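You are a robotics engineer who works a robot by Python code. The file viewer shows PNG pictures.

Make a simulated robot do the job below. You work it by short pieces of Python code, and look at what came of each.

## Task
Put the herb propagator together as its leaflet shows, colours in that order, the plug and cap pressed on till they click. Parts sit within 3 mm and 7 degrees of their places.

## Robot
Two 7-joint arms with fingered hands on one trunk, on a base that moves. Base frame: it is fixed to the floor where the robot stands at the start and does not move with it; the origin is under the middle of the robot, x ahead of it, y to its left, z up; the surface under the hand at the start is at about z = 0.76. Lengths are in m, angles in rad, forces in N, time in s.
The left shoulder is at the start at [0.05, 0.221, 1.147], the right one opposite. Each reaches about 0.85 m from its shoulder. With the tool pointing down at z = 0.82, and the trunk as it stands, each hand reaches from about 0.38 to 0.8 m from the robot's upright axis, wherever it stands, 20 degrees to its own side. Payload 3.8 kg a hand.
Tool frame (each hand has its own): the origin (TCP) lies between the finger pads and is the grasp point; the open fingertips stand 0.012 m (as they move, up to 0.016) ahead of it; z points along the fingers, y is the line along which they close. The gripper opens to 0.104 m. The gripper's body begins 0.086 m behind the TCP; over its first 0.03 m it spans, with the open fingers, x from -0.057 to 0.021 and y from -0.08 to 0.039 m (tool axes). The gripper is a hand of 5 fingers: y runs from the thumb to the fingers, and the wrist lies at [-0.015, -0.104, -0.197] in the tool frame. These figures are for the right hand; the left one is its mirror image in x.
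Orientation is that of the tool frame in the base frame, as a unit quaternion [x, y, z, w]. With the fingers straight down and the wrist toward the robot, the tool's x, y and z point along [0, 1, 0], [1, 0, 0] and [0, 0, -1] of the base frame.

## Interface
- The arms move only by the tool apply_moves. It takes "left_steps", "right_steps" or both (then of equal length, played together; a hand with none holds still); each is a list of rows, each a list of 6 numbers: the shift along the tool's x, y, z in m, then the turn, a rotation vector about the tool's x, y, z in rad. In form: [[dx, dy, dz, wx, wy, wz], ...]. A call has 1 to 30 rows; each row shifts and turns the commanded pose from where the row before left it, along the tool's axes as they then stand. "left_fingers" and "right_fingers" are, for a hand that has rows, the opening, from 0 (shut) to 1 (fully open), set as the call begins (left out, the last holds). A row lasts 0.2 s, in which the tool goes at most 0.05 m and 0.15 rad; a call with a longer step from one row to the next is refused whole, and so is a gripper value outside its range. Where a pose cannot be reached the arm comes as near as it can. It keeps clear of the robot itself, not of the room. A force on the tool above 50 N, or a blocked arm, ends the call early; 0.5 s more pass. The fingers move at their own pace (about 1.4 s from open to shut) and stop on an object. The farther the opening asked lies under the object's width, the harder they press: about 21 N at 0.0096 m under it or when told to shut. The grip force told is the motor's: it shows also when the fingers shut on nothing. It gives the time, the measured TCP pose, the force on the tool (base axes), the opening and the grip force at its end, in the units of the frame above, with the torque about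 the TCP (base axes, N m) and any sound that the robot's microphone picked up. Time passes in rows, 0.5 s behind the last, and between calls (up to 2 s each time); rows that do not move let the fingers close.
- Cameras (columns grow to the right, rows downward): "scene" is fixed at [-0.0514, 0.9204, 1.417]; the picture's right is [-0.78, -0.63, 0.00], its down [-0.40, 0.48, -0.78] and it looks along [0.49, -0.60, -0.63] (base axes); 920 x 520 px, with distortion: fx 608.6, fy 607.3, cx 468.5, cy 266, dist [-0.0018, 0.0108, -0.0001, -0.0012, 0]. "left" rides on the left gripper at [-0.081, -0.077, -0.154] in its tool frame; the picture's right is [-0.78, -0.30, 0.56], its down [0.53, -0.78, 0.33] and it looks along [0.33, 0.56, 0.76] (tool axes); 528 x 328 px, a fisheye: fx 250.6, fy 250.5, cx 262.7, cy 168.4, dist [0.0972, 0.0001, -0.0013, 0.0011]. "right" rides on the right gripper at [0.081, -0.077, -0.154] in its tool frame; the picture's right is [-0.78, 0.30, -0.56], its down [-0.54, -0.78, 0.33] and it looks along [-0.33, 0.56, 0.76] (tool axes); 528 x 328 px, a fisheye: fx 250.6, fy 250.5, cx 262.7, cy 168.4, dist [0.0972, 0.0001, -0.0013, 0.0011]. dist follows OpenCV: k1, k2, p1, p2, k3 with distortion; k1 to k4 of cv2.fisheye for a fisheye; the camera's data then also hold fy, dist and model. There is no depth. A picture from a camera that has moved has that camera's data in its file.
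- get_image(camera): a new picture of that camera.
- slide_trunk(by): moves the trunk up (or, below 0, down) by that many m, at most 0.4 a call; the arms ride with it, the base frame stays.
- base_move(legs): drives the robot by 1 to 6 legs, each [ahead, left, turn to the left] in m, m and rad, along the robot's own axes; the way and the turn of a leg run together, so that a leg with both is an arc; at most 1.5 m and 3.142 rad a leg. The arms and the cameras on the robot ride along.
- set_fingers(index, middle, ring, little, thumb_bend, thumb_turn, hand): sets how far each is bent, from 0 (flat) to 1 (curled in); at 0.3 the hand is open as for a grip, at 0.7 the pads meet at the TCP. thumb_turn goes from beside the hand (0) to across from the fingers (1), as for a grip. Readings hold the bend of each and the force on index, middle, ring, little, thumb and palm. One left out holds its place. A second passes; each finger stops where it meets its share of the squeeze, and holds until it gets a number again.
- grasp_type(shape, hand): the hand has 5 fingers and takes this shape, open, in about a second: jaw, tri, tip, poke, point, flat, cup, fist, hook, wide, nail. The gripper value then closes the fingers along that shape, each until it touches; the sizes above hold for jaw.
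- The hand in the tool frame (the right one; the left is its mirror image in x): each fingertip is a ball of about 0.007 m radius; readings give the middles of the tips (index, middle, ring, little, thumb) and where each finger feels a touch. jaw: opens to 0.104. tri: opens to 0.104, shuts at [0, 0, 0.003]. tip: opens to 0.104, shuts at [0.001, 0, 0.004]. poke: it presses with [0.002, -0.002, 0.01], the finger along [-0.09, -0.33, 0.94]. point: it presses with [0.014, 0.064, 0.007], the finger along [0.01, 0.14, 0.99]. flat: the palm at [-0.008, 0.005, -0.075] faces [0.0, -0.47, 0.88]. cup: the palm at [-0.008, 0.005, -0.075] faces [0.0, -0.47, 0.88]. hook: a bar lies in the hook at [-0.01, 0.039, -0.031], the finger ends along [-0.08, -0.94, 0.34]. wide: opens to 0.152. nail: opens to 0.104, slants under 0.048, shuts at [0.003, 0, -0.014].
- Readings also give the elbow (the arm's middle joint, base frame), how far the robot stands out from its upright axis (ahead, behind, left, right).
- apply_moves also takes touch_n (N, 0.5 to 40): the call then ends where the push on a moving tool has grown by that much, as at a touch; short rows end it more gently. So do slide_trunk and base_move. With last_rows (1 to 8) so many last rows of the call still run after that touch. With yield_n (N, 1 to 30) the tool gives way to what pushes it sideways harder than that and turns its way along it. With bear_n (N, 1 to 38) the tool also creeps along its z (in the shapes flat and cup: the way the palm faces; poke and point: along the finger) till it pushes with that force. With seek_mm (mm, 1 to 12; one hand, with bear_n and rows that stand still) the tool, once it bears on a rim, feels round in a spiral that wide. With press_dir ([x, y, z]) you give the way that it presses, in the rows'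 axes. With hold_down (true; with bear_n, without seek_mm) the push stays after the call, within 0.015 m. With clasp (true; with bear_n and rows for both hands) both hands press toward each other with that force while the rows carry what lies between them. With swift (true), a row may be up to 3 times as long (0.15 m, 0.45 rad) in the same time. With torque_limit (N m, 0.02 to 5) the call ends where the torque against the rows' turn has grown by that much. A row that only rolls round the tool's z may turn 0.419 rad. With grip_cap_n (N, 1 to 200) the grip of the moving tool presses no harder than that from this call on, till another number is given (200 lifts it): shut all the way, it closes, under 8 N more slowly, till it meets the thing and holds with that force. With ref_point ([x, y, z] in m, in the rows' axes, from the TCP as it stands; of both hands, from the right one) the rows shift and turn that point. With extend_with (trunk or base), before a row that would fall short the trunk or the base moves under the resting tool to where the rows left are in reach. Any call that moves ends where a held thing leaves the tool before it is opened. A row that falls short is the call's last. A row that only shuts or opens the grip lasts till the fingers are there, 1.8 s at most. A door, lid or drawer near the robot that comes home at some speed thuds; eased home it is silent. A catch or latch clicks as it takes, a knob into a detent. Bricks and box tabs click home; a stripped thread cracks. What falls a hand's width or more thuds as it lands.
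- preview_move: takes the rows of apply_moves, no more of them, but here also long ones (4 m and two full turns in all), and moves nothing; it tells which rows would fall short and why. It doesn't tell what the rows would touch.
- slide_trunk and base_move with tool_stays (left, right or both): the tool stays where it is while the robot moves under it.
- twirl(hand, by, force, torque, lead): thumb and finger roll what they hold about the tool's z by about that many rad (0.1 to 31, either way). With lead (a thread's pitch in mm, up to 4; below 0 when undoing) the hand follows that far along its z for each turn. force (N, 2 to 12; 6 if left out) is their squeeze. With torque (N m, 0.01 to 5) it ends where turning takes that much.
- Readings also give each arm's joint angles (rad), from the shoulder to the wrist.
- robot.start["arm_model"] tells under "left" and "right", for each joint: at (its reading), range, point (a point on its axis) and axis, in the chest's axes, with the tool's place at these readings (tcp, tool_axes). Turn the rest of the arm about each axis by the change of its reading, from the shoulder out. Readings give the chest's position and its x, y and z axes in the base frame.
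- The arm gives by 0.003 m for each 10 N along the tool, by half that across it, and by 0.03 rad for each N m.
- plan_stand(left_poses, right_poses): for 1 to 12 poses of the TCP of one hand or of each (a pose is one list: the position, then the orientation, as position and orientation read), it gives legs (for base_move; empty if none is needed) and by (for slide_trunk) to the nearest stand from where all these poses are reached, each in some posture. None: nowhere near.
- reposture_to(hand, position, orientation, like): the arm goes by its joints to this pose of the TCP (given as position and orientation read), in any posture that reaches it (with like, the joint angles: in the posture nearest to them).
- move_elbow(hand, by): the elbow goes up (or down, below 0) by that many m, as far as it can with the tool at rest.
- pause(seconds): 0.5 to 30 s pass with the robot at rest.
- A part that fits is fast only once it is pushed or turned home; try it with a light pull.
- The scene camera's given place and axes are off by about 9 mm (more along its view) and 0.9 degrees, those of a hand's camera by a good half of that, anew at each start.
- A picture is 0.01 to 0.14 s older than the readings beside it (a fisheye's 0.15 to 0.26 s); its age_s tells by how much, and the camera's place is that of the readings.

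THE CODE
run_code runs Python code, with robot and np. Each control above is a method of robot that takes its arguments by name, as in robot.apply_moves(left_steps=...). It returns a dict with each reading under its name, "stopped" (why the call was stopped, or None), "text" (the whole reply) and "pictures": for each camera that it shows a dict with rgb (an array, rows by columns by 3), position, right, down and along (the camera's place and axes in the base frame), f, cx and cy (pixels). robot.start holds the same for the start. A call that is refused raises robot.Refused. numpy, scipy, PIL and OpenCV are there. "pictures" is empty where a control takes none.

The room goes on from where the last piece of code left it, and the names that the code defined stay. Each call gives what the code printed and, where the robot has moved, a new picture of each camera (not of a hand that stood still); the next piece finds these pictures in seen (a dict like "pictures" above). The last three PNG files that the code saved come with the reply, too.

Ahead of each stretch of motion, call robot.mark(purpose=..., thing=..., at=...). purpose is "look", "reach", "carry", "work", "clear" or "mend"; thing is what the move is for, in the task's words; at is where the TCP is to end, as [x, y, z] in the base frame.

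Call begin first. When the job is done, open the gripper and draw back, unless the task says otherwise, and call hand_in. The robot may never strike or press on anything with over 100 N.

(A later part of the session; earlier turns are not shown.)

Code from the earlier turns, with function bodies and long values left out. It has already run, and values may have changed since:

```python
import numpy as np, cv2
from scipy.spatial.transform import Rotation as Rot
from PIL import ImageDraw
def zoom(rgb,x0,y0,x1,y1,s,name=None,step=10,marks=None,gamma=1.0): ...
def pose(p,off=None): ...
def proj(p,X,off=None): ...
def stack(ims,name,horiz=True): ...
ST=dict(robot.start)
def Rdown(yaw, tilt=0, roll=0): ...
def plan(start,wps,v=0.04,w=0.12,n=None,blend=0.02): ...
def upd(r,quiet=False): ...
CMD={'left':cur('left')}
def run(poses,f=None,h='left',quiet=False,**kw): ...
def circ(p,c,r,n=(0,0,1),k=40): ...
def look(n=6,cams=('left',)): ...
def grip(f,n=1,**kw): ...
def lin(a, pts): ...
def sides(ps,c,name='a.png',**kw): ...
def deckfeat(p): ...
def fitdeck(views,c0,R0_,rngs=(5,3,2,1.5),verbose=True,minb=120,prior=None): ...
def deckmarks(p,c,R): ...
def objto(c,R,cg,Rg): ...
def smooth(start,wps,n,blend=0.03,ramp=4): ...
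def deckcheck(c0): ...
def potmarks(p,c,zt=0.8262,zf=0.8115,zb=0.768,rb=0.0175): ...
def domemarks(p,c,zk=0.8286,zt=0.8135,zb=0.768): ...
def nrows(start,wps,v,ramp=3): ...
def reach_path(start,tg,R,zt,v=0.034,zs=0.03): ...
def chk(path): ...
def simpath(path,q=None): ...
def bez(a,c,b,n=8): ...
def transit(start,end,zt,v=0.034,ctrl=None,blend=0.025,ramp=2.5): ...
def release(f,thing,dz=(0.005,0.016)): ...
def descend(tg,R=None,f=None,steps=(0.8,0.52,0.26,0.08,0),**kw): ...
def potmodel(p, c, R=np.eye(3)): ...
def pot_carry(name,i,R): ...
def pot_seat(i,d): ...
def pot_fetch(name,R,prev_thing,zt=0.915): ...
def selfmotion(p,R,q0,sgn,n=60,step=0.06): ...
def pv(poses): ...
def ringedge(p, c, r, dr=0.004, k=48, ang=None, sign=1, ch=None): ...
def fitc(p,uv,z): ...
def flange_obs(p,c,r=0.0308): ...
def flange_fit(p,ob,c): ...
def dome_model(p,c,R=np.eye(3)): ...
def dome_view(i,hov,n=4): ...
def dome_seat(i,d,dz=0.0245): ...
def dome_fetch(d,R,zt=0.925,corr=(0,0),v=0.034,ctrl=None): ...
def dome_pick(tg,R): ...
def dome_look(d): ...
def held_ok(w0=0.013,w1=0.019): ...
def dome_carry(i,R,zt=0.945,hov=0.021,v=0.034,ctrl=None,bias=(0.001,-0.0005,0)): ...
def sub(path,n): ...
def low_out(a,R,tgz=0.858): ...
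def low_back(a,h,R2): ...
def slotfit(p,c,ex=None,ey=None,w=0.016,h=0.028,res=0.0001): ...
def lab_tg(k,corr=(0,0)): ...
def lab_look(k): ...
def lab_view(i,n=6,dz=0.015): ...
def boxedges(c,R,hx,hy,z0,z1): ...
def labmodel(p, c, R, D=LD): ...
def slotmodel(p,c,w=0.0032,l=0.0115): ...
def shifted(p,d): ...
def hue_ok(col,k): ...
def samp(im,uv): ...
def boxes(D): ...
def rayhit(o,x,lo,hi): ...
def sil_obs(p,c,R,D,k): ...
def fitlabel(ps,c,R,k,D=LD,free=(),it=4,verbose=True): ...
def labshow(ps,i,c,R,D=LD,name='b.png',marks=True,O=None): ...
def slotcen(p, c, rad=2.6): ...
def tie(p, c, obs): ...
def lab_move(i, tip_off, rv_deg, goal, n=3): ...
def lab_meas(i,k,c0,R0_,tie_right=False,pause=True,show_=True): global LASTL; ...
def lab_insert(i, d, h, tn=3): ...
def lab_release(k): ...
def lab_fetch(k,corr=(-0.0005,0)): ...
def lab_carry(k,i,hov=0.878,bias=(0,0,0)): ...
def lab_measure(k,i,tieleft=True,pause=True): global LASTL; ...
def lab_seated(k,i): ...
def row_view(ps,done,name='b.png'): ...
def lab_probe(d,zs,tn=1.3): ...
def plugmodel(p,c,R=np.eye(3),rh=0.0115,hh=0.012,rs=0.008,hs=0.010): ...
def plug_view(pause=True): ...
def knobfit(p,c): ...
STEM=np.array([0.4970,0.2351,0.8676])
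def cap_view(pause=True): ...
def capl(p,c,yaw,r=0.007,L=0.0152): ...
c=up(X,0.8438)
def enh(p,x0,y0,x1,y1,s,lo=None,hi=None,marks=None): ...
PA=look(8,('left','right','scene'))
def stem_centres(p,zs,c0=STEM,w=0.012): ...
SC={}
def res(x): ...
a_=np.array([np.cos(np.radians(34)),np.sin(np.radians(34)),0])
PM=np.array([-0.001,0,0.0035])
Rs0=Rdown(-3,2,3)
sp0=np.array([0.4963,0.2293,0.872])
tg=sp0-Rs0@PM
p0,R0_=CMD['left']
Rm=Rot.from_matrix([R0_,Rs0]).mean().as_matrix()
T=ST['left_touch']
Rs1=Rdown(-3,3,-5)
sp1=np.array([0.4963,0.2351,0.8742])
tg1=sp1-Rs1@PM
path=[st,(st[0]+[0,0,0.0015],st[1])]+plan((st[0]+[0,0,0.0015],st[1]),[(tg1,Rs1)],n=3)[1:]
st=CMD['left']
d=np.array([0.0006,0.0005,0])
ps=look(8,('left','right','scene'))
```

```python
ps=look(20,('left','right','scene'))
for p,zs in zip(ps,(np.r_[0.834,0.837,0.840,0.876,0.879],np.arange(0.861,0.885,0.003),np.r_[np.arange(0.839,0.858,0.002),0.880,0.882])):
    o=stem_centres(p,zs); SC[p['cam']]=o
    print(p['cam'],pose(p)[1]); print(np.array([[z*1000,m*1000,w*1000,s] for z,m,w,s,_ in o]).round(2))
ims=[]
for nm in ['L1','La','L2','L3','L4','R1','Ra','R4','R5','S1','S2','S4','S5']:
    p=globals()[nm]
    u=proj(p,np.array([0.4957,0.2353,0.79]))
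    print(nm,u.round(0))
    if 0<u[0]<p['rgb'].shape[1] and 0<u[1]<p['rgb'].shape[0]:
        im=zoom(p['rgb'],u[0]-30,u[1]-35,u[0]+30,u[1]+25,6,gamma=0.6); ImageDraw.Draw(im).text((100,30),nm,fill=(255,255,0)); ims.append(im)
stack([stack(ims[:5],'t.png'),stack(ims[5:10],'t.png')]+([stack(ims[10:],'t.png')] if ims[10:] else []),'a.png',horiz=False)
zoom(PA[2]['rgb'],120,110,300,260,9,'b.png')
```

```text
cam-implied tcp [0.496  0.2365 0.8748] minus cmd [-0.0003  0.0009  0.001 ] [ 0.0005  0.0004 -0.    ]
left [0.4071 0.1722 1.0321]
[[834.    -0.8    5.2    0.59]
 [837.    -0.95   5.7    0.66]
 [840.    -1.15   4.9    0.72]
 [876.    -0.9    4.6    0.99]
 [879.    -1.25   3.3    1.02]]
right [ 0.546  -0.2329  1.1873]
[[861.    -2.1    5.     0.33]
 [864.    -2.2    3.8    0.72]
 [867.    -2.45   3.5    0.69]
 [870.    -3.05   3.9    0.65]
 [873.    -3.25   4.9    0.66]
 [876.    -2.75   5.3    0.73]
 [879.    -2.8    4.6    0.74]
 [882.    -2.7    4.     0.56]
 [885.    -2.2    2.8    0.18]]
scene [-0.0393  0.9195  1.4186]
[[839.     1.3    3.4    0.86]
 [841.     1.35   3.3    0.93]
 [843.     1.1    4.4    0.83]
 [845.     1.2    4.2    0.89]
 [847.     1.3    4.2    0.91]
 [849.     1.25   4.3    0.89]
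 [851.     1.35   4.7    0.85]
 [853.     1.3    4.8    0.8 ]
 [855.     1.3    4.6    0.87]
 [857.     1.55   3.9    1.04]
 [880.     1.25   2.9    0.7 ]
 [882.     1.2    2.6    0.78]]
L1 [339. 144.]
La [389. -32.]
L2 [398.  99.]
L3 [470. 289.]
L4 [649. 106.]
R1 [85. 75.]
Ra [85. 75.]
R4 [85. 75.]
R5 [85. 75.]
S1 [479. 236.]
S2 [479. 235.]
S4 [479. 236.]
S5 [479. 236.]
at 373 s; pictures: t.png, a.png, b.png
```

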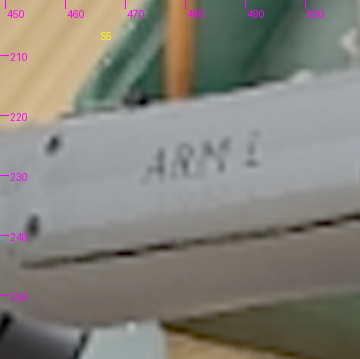

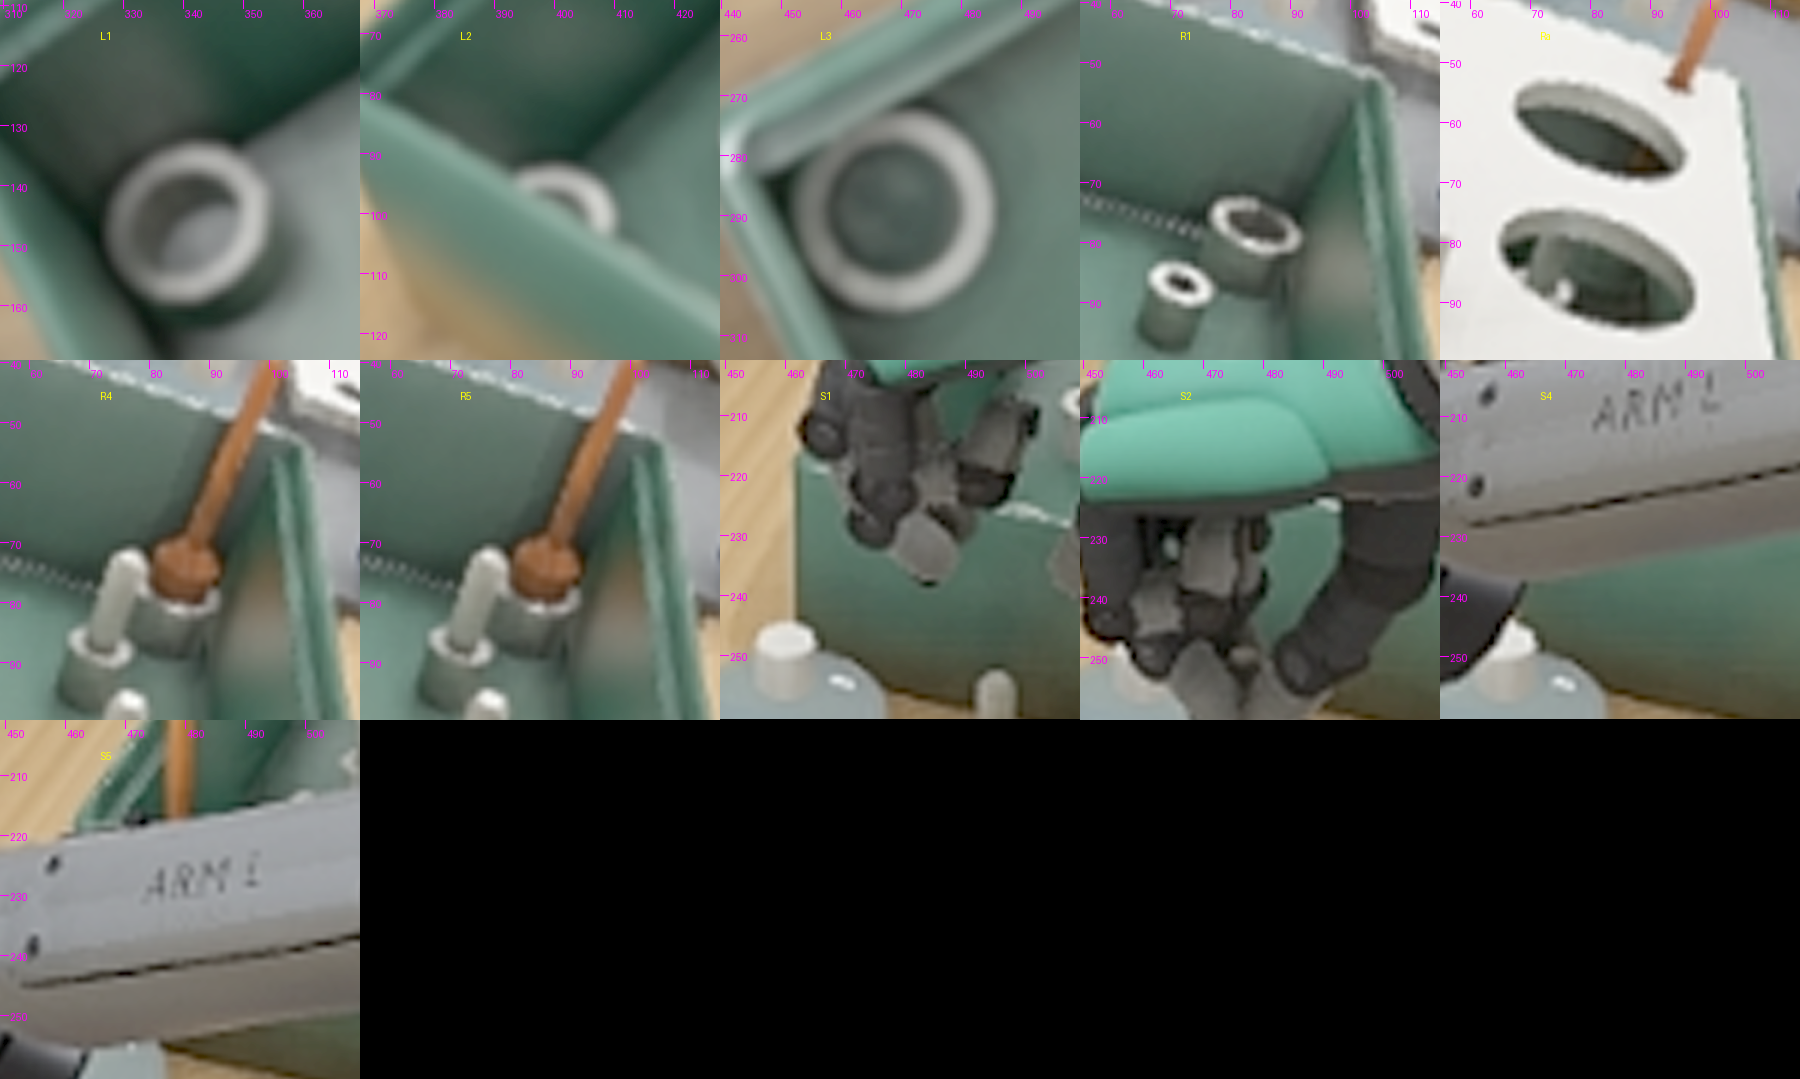

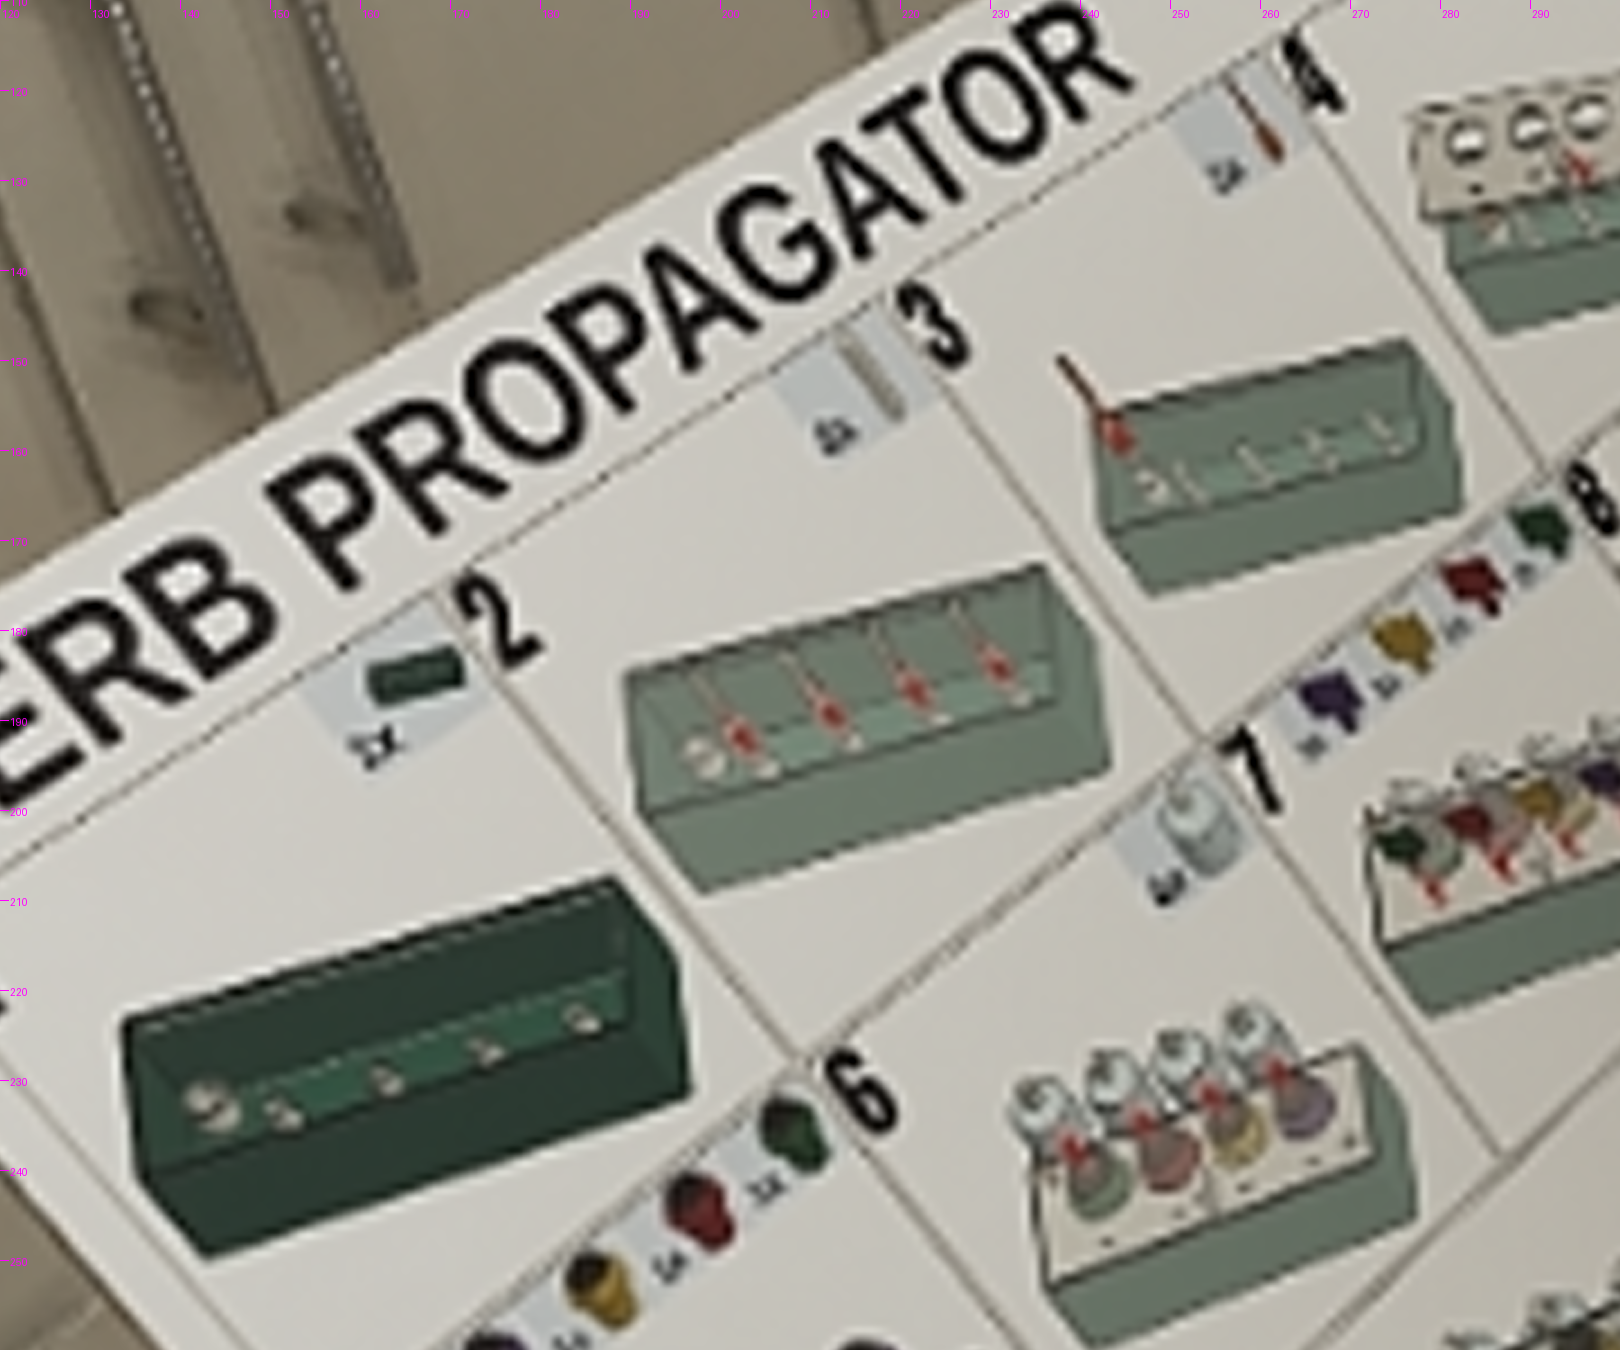

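```python
for nm in ['P188','P247','PG','PGreen','PPlug','PCap','PF','PF2']:
    for p in globals()[nm]:
        if p['cam']=='left': continue
        zs=np.arange(0.840,0.866,0.003)
        try:
            o=stem_centres(p,zs,w=0.007)
        except Exception as e: print(nm,e); continue
        print(nm,p['cam'],pose(p)[1].round(3),[round(m*1000,1) if s>0.55 else None for z,m,w,s,_ in o])
for nm in ['R4','R5','S5','S4']:
    p=globals()[nm]; zs=np.arange(0.805,0.866,0.005); o=stem_centres(p,zs,w=0.007)
    print(nm,pose(p)[1].round(3),[round(m*1000,1) if s>0.4 else None for z,m,w,s,_ in o])
```

```text
P188 right [ 0.546 -0.231  1.185] [np.float64(0.3), np.float64(0.2), np.float64(0.3), np.float64(0.3), np.float64(0.3), np.float64(0.7), np.float64(0.8), np.float64(0.8), np.float64(0.6)]
P188 scene [-0.039  0.92   1.419] [np.float64(-0.0), np.float64(-0.1), np.float64(-0.1), np.float64(-0.1), np.float64(-0.1), np.float64(-0.2), np.float64(-0.1), np.float64(-0.0), np.float64(0.1)]
P247 right [ 0.545 -0.231  1.185] [None, None, None, None, None, None, None, None, None]
P247 scene [-0.039  0.92   1.419] [np.float64(0.0), np.float64(-0.0), np.float64(-0.0), np.float64(-0.1), np.float64(-0.1), np.float64(-0.1), np.float64(-0.1), np.float64(-0.1), np.float64(0.1)]
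PG right [ 0.546 -0.231  1.185] [None, None, None, None, None, None, None, np.float64(-0.3), np.float64(-0.4)]
PG scene [-0.039  0.92   1.419] [np.float64(-0.0), np.float64(0.0), np.float64(-0.1), np.float64(-0.1), np.float64(-0.2), np.float64(-0.2), np.float64(-0.1), np.float64(-0.1), np.float64(0.1)]
PGreen right [ 0.546 -0.231  1.185] [None, None, None, None, None, None, None, np.float64(-0.5), np.float64(-0.6)]
PGreen scene [-0.039  0.92   1.419] [np.float64(0.0), np.float64(-0.1), np.float64(-0.1), np.float64(-0.1), np.float64(-0.1), np.float64(-0.2), np.float64(-0.1), np.float64(-0.0), np.float64(0.1)]
PPlug right [ 0.546 -0.231  1.185] [None, None, None, None, None, None, None, np.float64(-0.2), np.float64(-0.5)]
PPlug scene [-0.039  0.92   1.419] [np.float64(-0.0), np.float64(-0.1), np.float64(-0.1), np.float64(-0.1), np.float64(-0.1), np.float64(-0.2), np.float64(-0.1), np.float64(-0.1), np.float64(0.2)]
PCap right [ 0.546 -0.231  1.185] [None, None, None, None, None, None, None, np.float64(-0.2), np.float64(-0.6)]
PCap scene [-0.039  0.92   1.419] [np.float64(-0.0), np.float64(-0.1), np.float64(-0.1), np.float64(-0.1), np.float64(-0.2), np.float64(-0.2), np.float64(-0.1), np.float64(-0.1), np.float64(0.1)]
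PF right [ 0.547 -0.233  1.187] [None, None, None, None, None, None, None, None, None]
PF scene [-0.039  0.92   1.419] [np.float64(1.4), np.float64(0.8), None, None, None, None, None, None, None]
PF2 right [ 0.546 -0.233  1.187] [None, None, None, None, None, None, None, None, np.float64(-1.6)]
PF2 scene [-0.039  0.92   1.419] [np.float64(2.0), np.float64(2.1), np.float64(2.3), np.float64(2.6), np.float64(2.9), np.float64(2.8), np.float64(2.8), np.float64(2.7), np.float64(2.9)]
R4 [ 0.555 -0.233  1.043] [np.float64(-0.3), np.float64(0.6), np.float64(0.5), np.float64(-0.1), np.float64(-0.4), np.float64(-1.1), np.float64(-0.7), np.float64(-0.0), np.float64(0.1), np.float64(0.4), np.float64(0.3), np.float64(0.4), np.float64(0.0)]
R5 [ 0.555 -0.233  1.043] [np.float64(-0.4), np.float64(0.7), np.float64(0.6), np.float64(-0.4), np.float64(-0.4), np.float64(-0.4), np.float64(-0.9), np.float64(-0.1), np.float64(0.1), np.float64(0.2), np.float64(0.1), np.float64(0.1), np.float64(0.6)]
S5 [-0.039  0.92   1.419] [None, None, None, None, None, np.float64(-0.8), np.float64(0.2), np.float64(0.1), np.float64(0.1), np.float64(0.1), np.float64(0.2), np.float64(0.3), np.float64(-0.1)]
S4 [-0.04   0.92   1.419] [None, None, None, None, None, None, None, None, None, None, None, None, None]
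at 373 s; pictures: none, as the robot has not moved
```

```python
st=CMD['left']; d=np.array([0.0018,0.0002,0])
robot.mark(purpose='mend',thing='float',at=(st[0]+d+[0,0,-0.015]).tolist())
r=run(lin(st,[st[0]+[0.0006,0,0.0015],st[0]+d+[0,0,0.0015]]+[st[0]+d+[0,0,-z] for z in (0.0,0.002,0.005,0.009,0.012,0.014,0.016,0.0175)]),touch_n=2.0)
upd(robot.pause(seconds=0.5),True); print(ST['left_position'],ST['left_touch'],ST['left_mean force'])
ps=look(12,('left','right','scene'))
def stem_rep(ps,ztop):
    for p,zs in zip(ps,(np.r_[0.834,0.837,0.840,ztop-0.006],np.arange(0.862,ztop,0.003),np.r_[np.arange(0.839,ztop-0.024,0.003),ztop-0.002])):
        o=stem_centres(p,zs,w=0.008); print(p['cam'],[(int(z*1000),round(float(m)*1000,1)) for z,m,w,s,_ in o if s>0.5])
stem_rep(ps,ST['left_position'][2]+0.008)
sides(ps,STEM,'a.png',w=0.05,z0=-0.036,z1=0.03,res=0.00008)
```

```text
t 374.6 stop: stopped in row 6 (left hand): the force on the tool changed by as much as was asked; the commanded pose now lies on the row's line, as far along as the tool got | pos [0.4985 0.2369 0.8746] zax [ 0.042 -0.087 -0.995] yaw -2.8 F [-0.5, 0.4, 0.7] M [0.04, 0.02, -0.02] open 0.0015 grip 4.2 ff [4.4, 0.0, 0.0, 0.0, 4.4, 0.0]
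    {'left_touch': [[-0.0011, 0.0031, 0.0029], None, None, None, [-0.0009, -0.0027, 0.0042]], "left joints allow a turn about the tool's z of": [0.349, -2.967], 'stopped in row 6 (left hand)': "the force on the tool changed by as much as was asked; the commanded pose now lies on the row's line, as far along as the tool got"}
    cmd [0.4985 0.2369 0.8746] meas-cmd [0. 0. 0.] [0. 0. 0.]
[0.4984, 0.2369, 0.8746] [[-0.0006, 0.0029, 0.0038], None, None, None, [-0.0017, -0.0033, 0.0041]] [-0.01, 0.23, 0.15]
cam-implied tcp [0.4981 0.238  0.875 ] minus cmd [-0.0004  0.0011  0.0004] [ 0.0001  0.0004 -0.0006]
left [(834, -0.9), (837, -1.0), (840, -1.1), (876, -0.2)]
right [(862, 0.4), (865, 0.3), (868, -0.3), (871, -0.5), (874, -0.2), (877, 0.2), (880, 0.2)]
scene [(839, -1.3), (842, -1.0), (845, -1.0), (848, -0.6), (851, -0.3), (854, -0.2), (857, -0.1), (880, -0.7)]
at 375 s; pictures: scene, a.png
```

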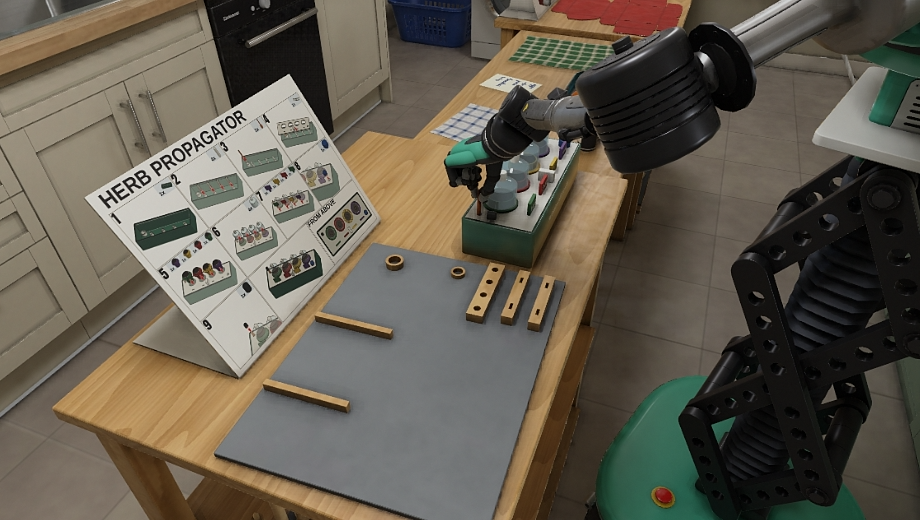

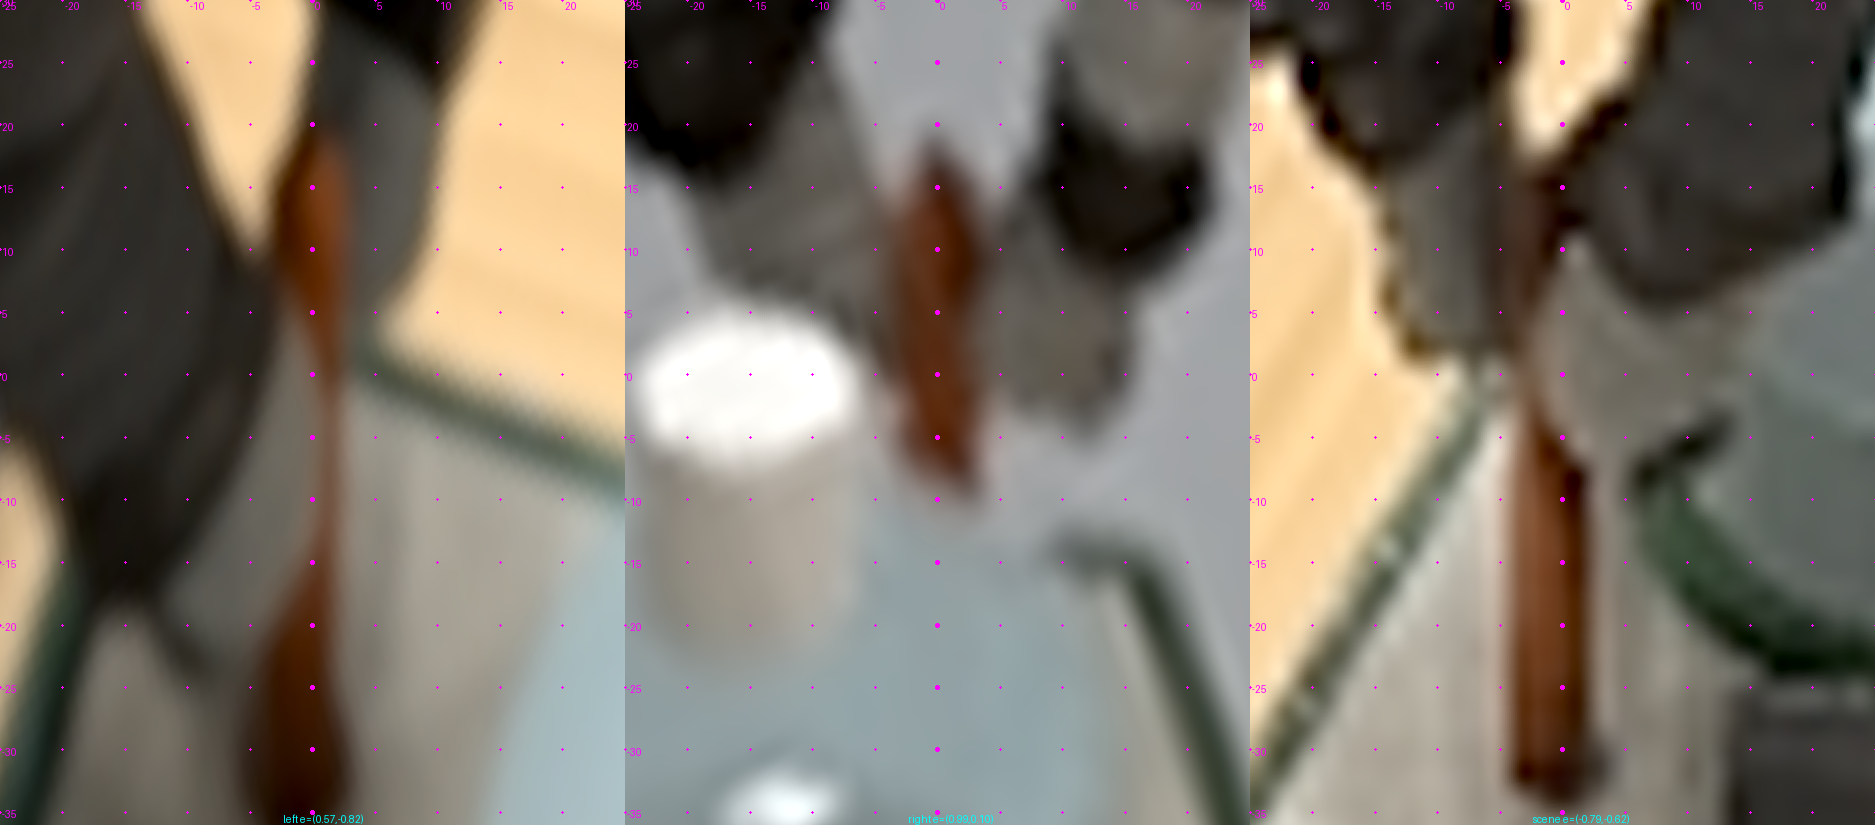

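```python
print(ST['t'],ST['left_position'],ST['left_touch'])
st=CMD['left']; d=np.array([-0.0002,-0.0019,0])
robot.mark(purpose='mend',thing='float',at=(st[0]+d+[0,0,-0.015]).tolist())
r=run(lin(st,[st[0]+d*0.3+[0,0,0.0015],st[0]+d+[0,0,0.0015]]+[st[0]+d+[0,0,-z] for z in (0.0,0.002,0.005,0.009,0.012,0.014,0.016,0.0175)]),touch_n=2.0)
upd(robot.pause(seconds=0.5),True); print(ST['left_position'],ST['left_touch'],ST['left_mean force'])
ps=look(12,('left','right','scene'))
stem_rep(ps,ST['left_position'][2]+0.008)
sides(ps,STEM,'a.png',w=0.05,z0=-0.036,z1=0.03,res=0.00008)
```

```text
375.1 [0.4984, 0.2369, 0.8746] [[-0.0006, 0.0029, 0.0038], None, None, None, [-0.0017, -0.0033, 0.0041]]
t 377.6 stop: None | pos [0.4978 0.236  0.8571] zax [ 0.042 -0.087 -0.995] yaw -2.8 F [-0.3, 1.0, 0.1] M [0.01, 0.02, 0.01] open 0.0015 grip 3.9 ff [4.4, 0.0, 0.0, 0.0, 4.3, 0.1]
    {'left_touch': [[-0.0008, 0.0033, 0.0036], None, None, None, [0.0, -0.0031, 0.0052]], "left joints allow a turn about the tool's z of": [0.349, -2.793]}
    cmd [0.4983 0.235  0.8571] meas-cmd [-0.0005  0.001  -0.    ] [0. 0. 0.]
[0.4979, 0.236, 0.8572] [[-0.0008, 0.0036, 0.0046], None, None, None, [0.0001, -0.0028, 0.0042]] [0.04, -0.24, 0.25]
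cam-implied tcp [0.4977 0.2346 0.8566] minus cmd [-0.0006 -0.0004 -0.0005] [-0.0002  0.0017  0.    ]
left [(859, 2.0)]
right [(862, -0.1)]
scene [(839, 0.5), (863, 0.2)]
at 378 s; pictures: scene, left, a.png
```

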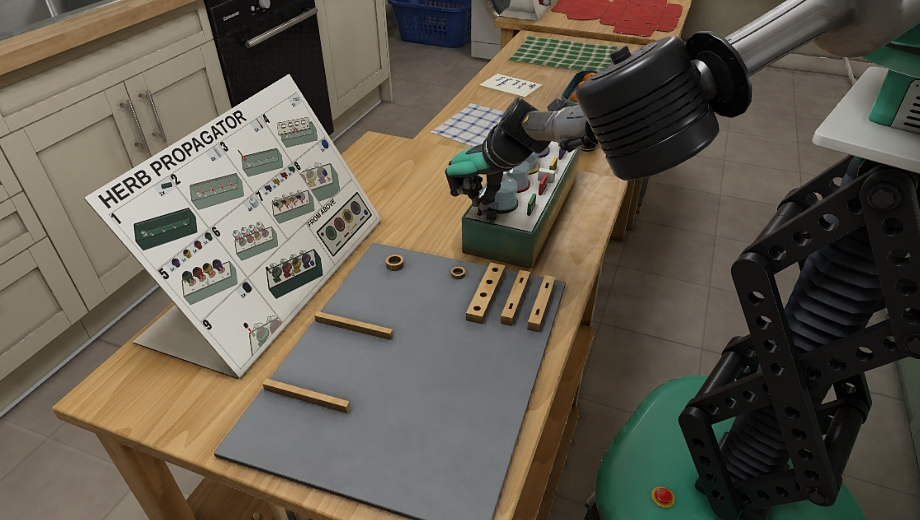

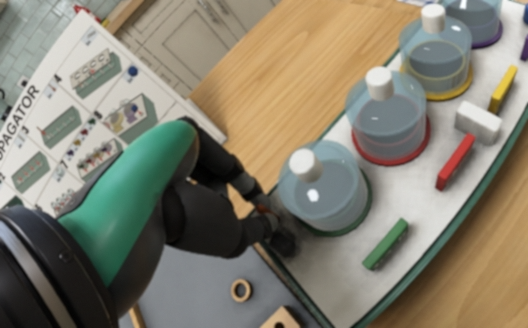

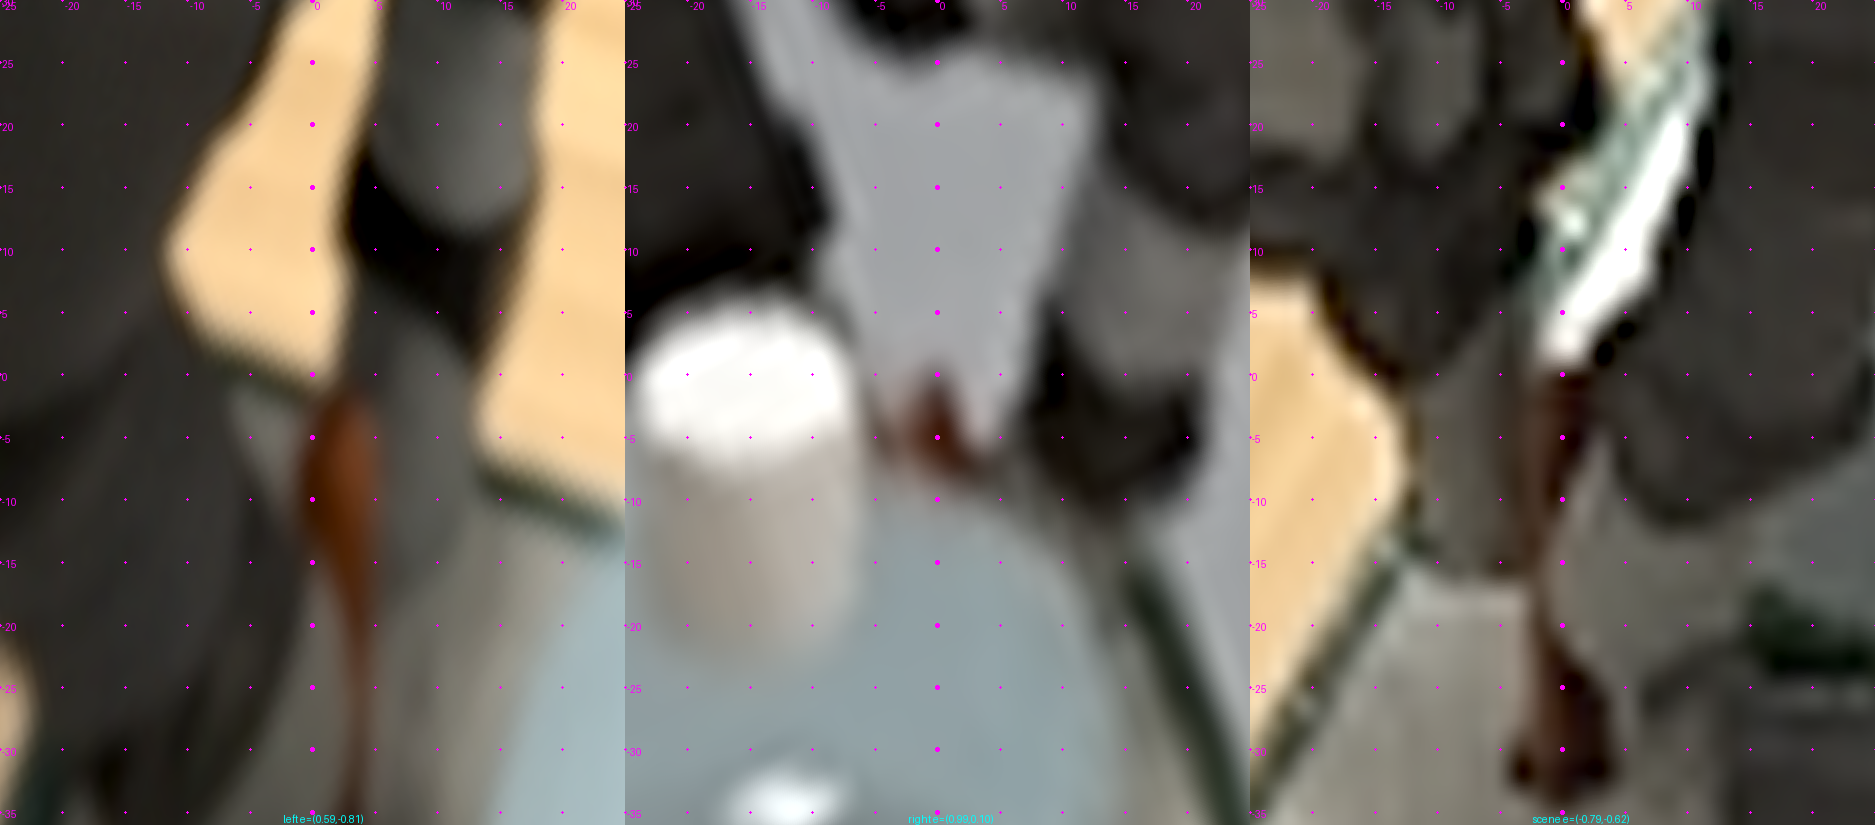

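```python
st=CMD['left']
robot.mark(purpose='clear',thing='float',at=(st[0]+[0.001,0,0.025]).tolist())
r=grip(0.10,n=1)
print(ST['left_fingertips'][0],ST['left_fingertips'][4],ST['left_finger forces'])
assert max(ST['left_finger forces'])<0.6
r=run(lin(st,[st[0]+[0.0005,0,0.005],st[0]+[0.0005,0,0.015],st[0]+[0.0,0.001,0.027]]))
Rl=Rdown(5,22,0); tl=np.array([0.470,0.239,0.882])
robot.mark(purpose='look',thing='cap',at=tl.tolist())
path=smooth(CMD['left'],[(np.array([0.486,0.238,0.887]),Rdown(0,11,-3)),(tl,Rl)],5,blend=0.01,ramp=1.5)
assert chk(path)
r=run(path)
upd(robot.pause(seconds=0.5),True)
PB=look(30,('left','right','scene')); pl=PB[0]
u=proj(pl,c); s=22; hw=21
i1=enh(pl,u[0]-hw,u[1]-hw,u[0]+hw,u[1]+hw,s,lo=8,hi=45)
i2=enh(pl,u[0]-hw,u[1]-hw,u[0]+hw,u[1]+hw,s,lo=8,hi=110,marks=capl(pl,c,34)+[circ(pl,c-a_*0.0076,0.0036,a_)])
stack([i1,i2],'b.png')
sides(PB,STEM,'a.png',w=0.07,z0=-0.04,z1=0.02,res=0.00012); stem_rep(PB,0.8676)
```

```text
t 379.4 stop: None | pos [0.4979 0.2359 0.8572] zax [ 0.042 -0.087 -0.995] yaw -2.8 F [0.8, 0.4, -0.3] M [0.0, 0.0, -0.02] open 0.0101 grip 0.1 ff [0.0, 0.0, 0.0, 0.0, 0.1, 0.0]
    {'left_mean force': [0.11, 0.0, -0.37], "left joints allow a turn about the tool's z of": [0.349, -2.793]}
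    cmd [0.4983 0.235  0.8571] meas-cmd [-0.0004  0.0009  0.0001] [0. 0. 0.]
[-0.0011, 0.014, 0.0042] [-0.0004, -0.0138, 0.0033] [0.0, 0.0, 0.0, 0.0, 0.1, 0.0]
t 380.5 stop: None | pos [0.4973 0.2367 0.8839] zax [ 0.043 -0.086 -0.995] yaw -2.8 F [-0.6, -0.1, 0.1] M [-0.01, 0.0, 0.0] open 0.0101 grip 0.2 ff [0.1, 0.0, 0.1, 0.1, 0.0, 0.0]
    {"left joints allow a turn about the tool's z of": [0.349, -2.967]}
    cmd [0.4983 0.236  0.8841] meas-cmd [-0.001   0.0007 -0.0002] [ 0.0014 -0.0014  0.0001]
5 rows, max 0.008 every row is in reach
t 381.8 stop: None | pos [0.471  0.2398 0.8825] zax [ 0.379  0.03  -0.925] yaw 4.8 F [0.0, -0.1, 0.5] M [0.02, -0.04, 0.02] open 0.0101 grip 0.1 ff [0.0, 0.0, 0.0, 0.1, 0.1, 0.1]
    {"left joints allow a turn about the tool's z of": [5.585, -2.618]}
    cmd [0.47  0.239 0.882] meas-cmd [0.001  0.0008 0.0005] [-0.0015 -0.0064 -0.004 ]
cam-implied tcp [0.4706 0.239  0.8819] minus cmd [ 0.0006 -0.     -0.0001] [-0.0024 -0.0044 -0.0034]
left [(837, -0.9), (840, -1.2), (861, -1.1)]
right [(862, -1.1), (865, -1.2)]
scene [(839, 0.1), (842, 0.1), (865, 0.0)]
at 382 s; pictures: scene, left, b.png, a.png
```

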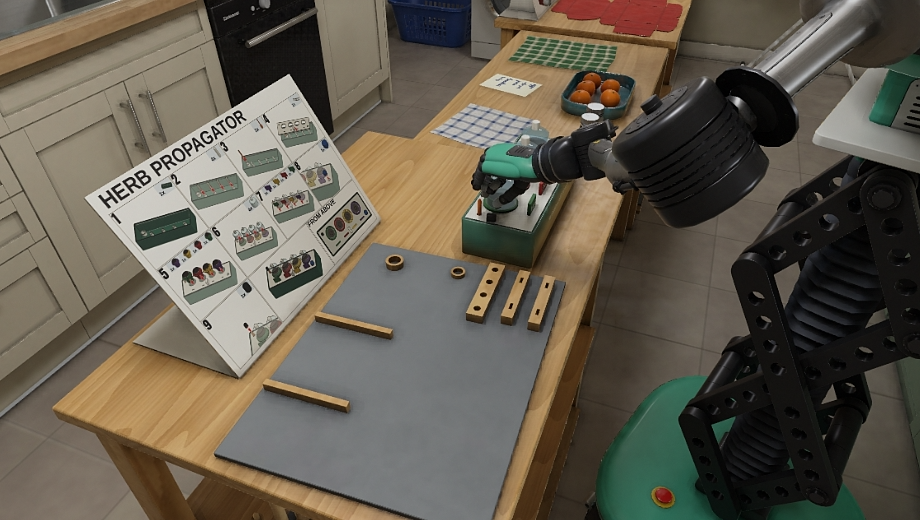

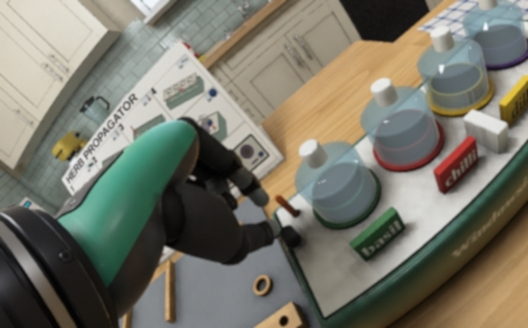

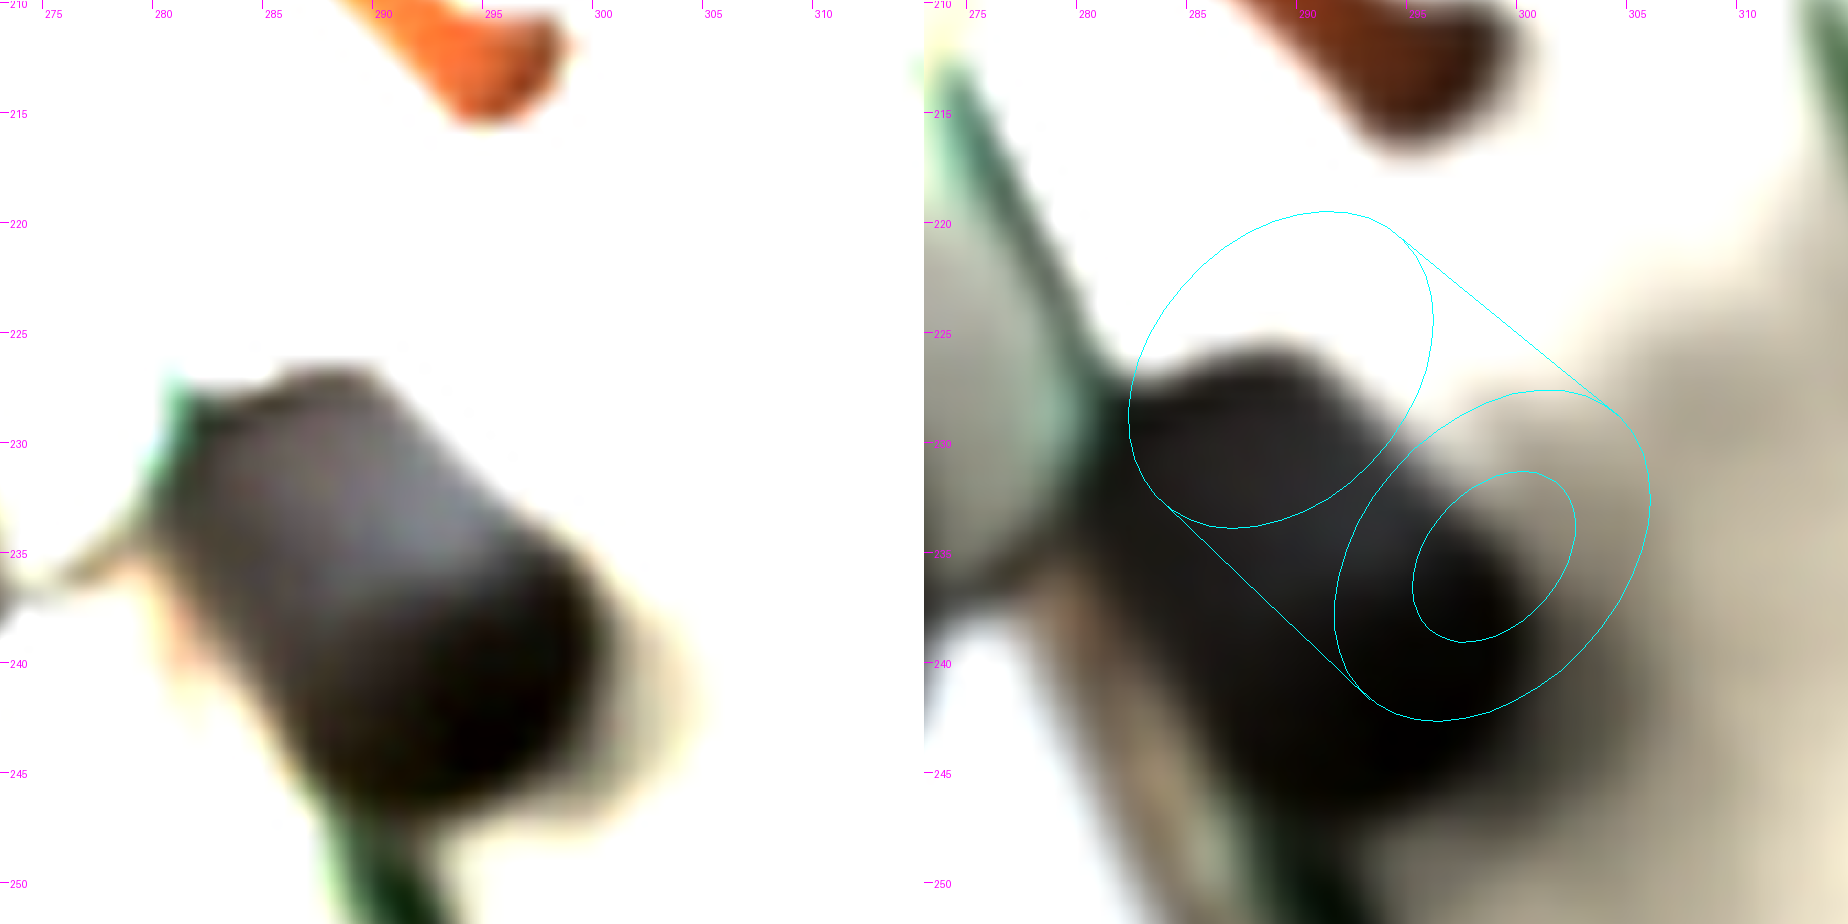

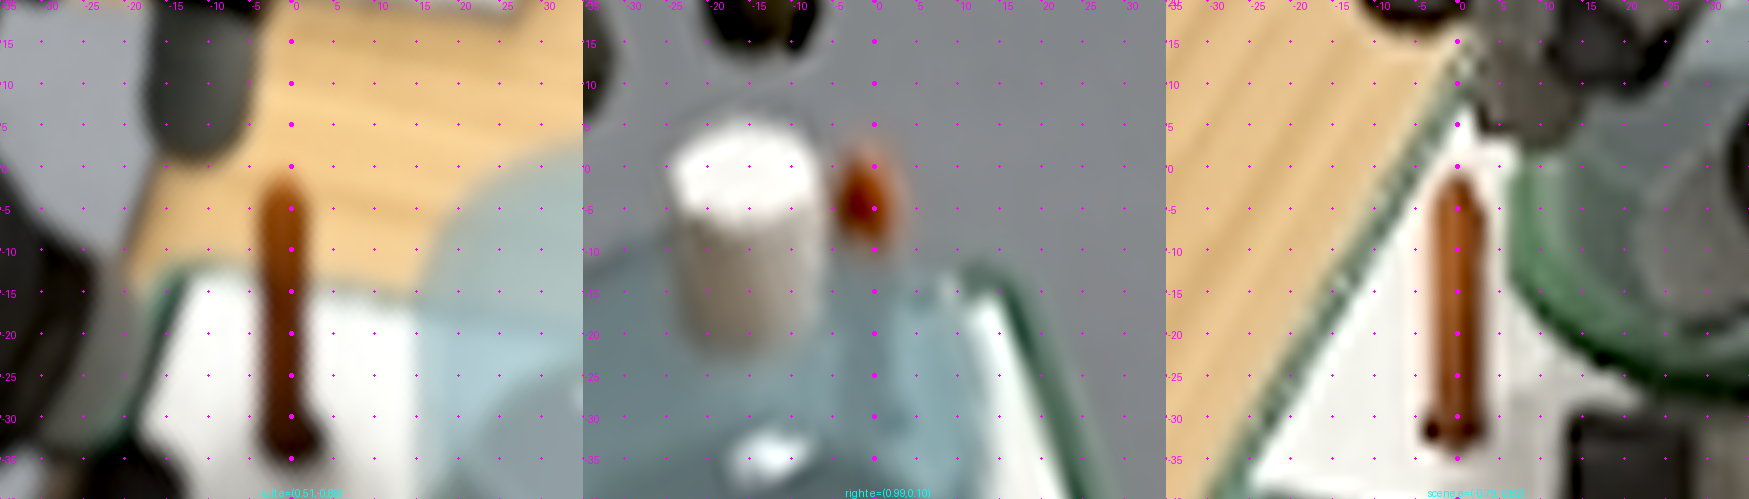

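```python
pl=look(60,('left',)); psn=look(20,('scene',))
g=pl['rgb'].astype(float).mean(2)
print(g[232:249,285:303].round(0).astype(int))
i1=enh(pl,272,218,312,256,22,lo=3,hi=24)
i2=zoom(psn['rgb'],475,203,505,231.5,29.3,gamma=0.5,step=5)
stack([i1,i2],'b.png')
```

```text
cam-implied tcp [0.4706 0.239  0.8819] minus cmd [ 0.0006 -0.     -0.0001] [-0.0024 -0.0044 -0.0034]
[[21 22 23 24 25 26 26 27 28 30 36 47 60 69 71 69 66 67]
 [20 21 23 24 25 25 26 27 28 28 29 33 41 51 59 62 63 64]
 [19 20 21 23 24 25 26 27 28 27 26 25 27 34 44 52 58 61]
 [18 19 20 22 23 24 24 25 26 25 23 20 19 21 29 41 52 57]
 [18 19 20 21 22 22 22 22 22 21 19 17 15 14 19 31 44 52]
 [19 19 19 20 21 20 19 18 18 17 16 14 13 11 13 22 35 45]
 [19 18 18 19 18 17 16 15 14 13 12 12 11 10 11 17 29 38]
 [19 18 17 17 16 15 14 13 12 11 11 10 10 10 10 16 25 34]
 [20 17 16 16 15 14 13 12 11 10 10 10 10  9 10 16 25 33]
 [24 18 16 15 14 13 12 11 10  9  9  9  9  9 11 18 27 34]
 [30 20 15 14 13 12 11 10 10  9  8  9  9  9 12 20 28 34]
 [38 23 15 14 13 12 11 10  9  8  8  8  8 10 15 22 29 34]
 [46 30 17 13 12 11 10 10  9  8  8  8  9 13 18 24 30 35]
 [54 39 23 15 11 11 10 10  9  8  9 10 15 19 23 27 32 37]
 [59 49 33 20 14 11 11 10 11 12 14 19 23 27 29 31 36 42]
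 [62 59 45 28 18 14 14 14 17 22 27 32 35 35 35 38 42 49]
 [64 66 53 34 21 17 17 20 26 34 40 43 44 43 43 46 51 55]]
at 382 s; pictures: b.png
```

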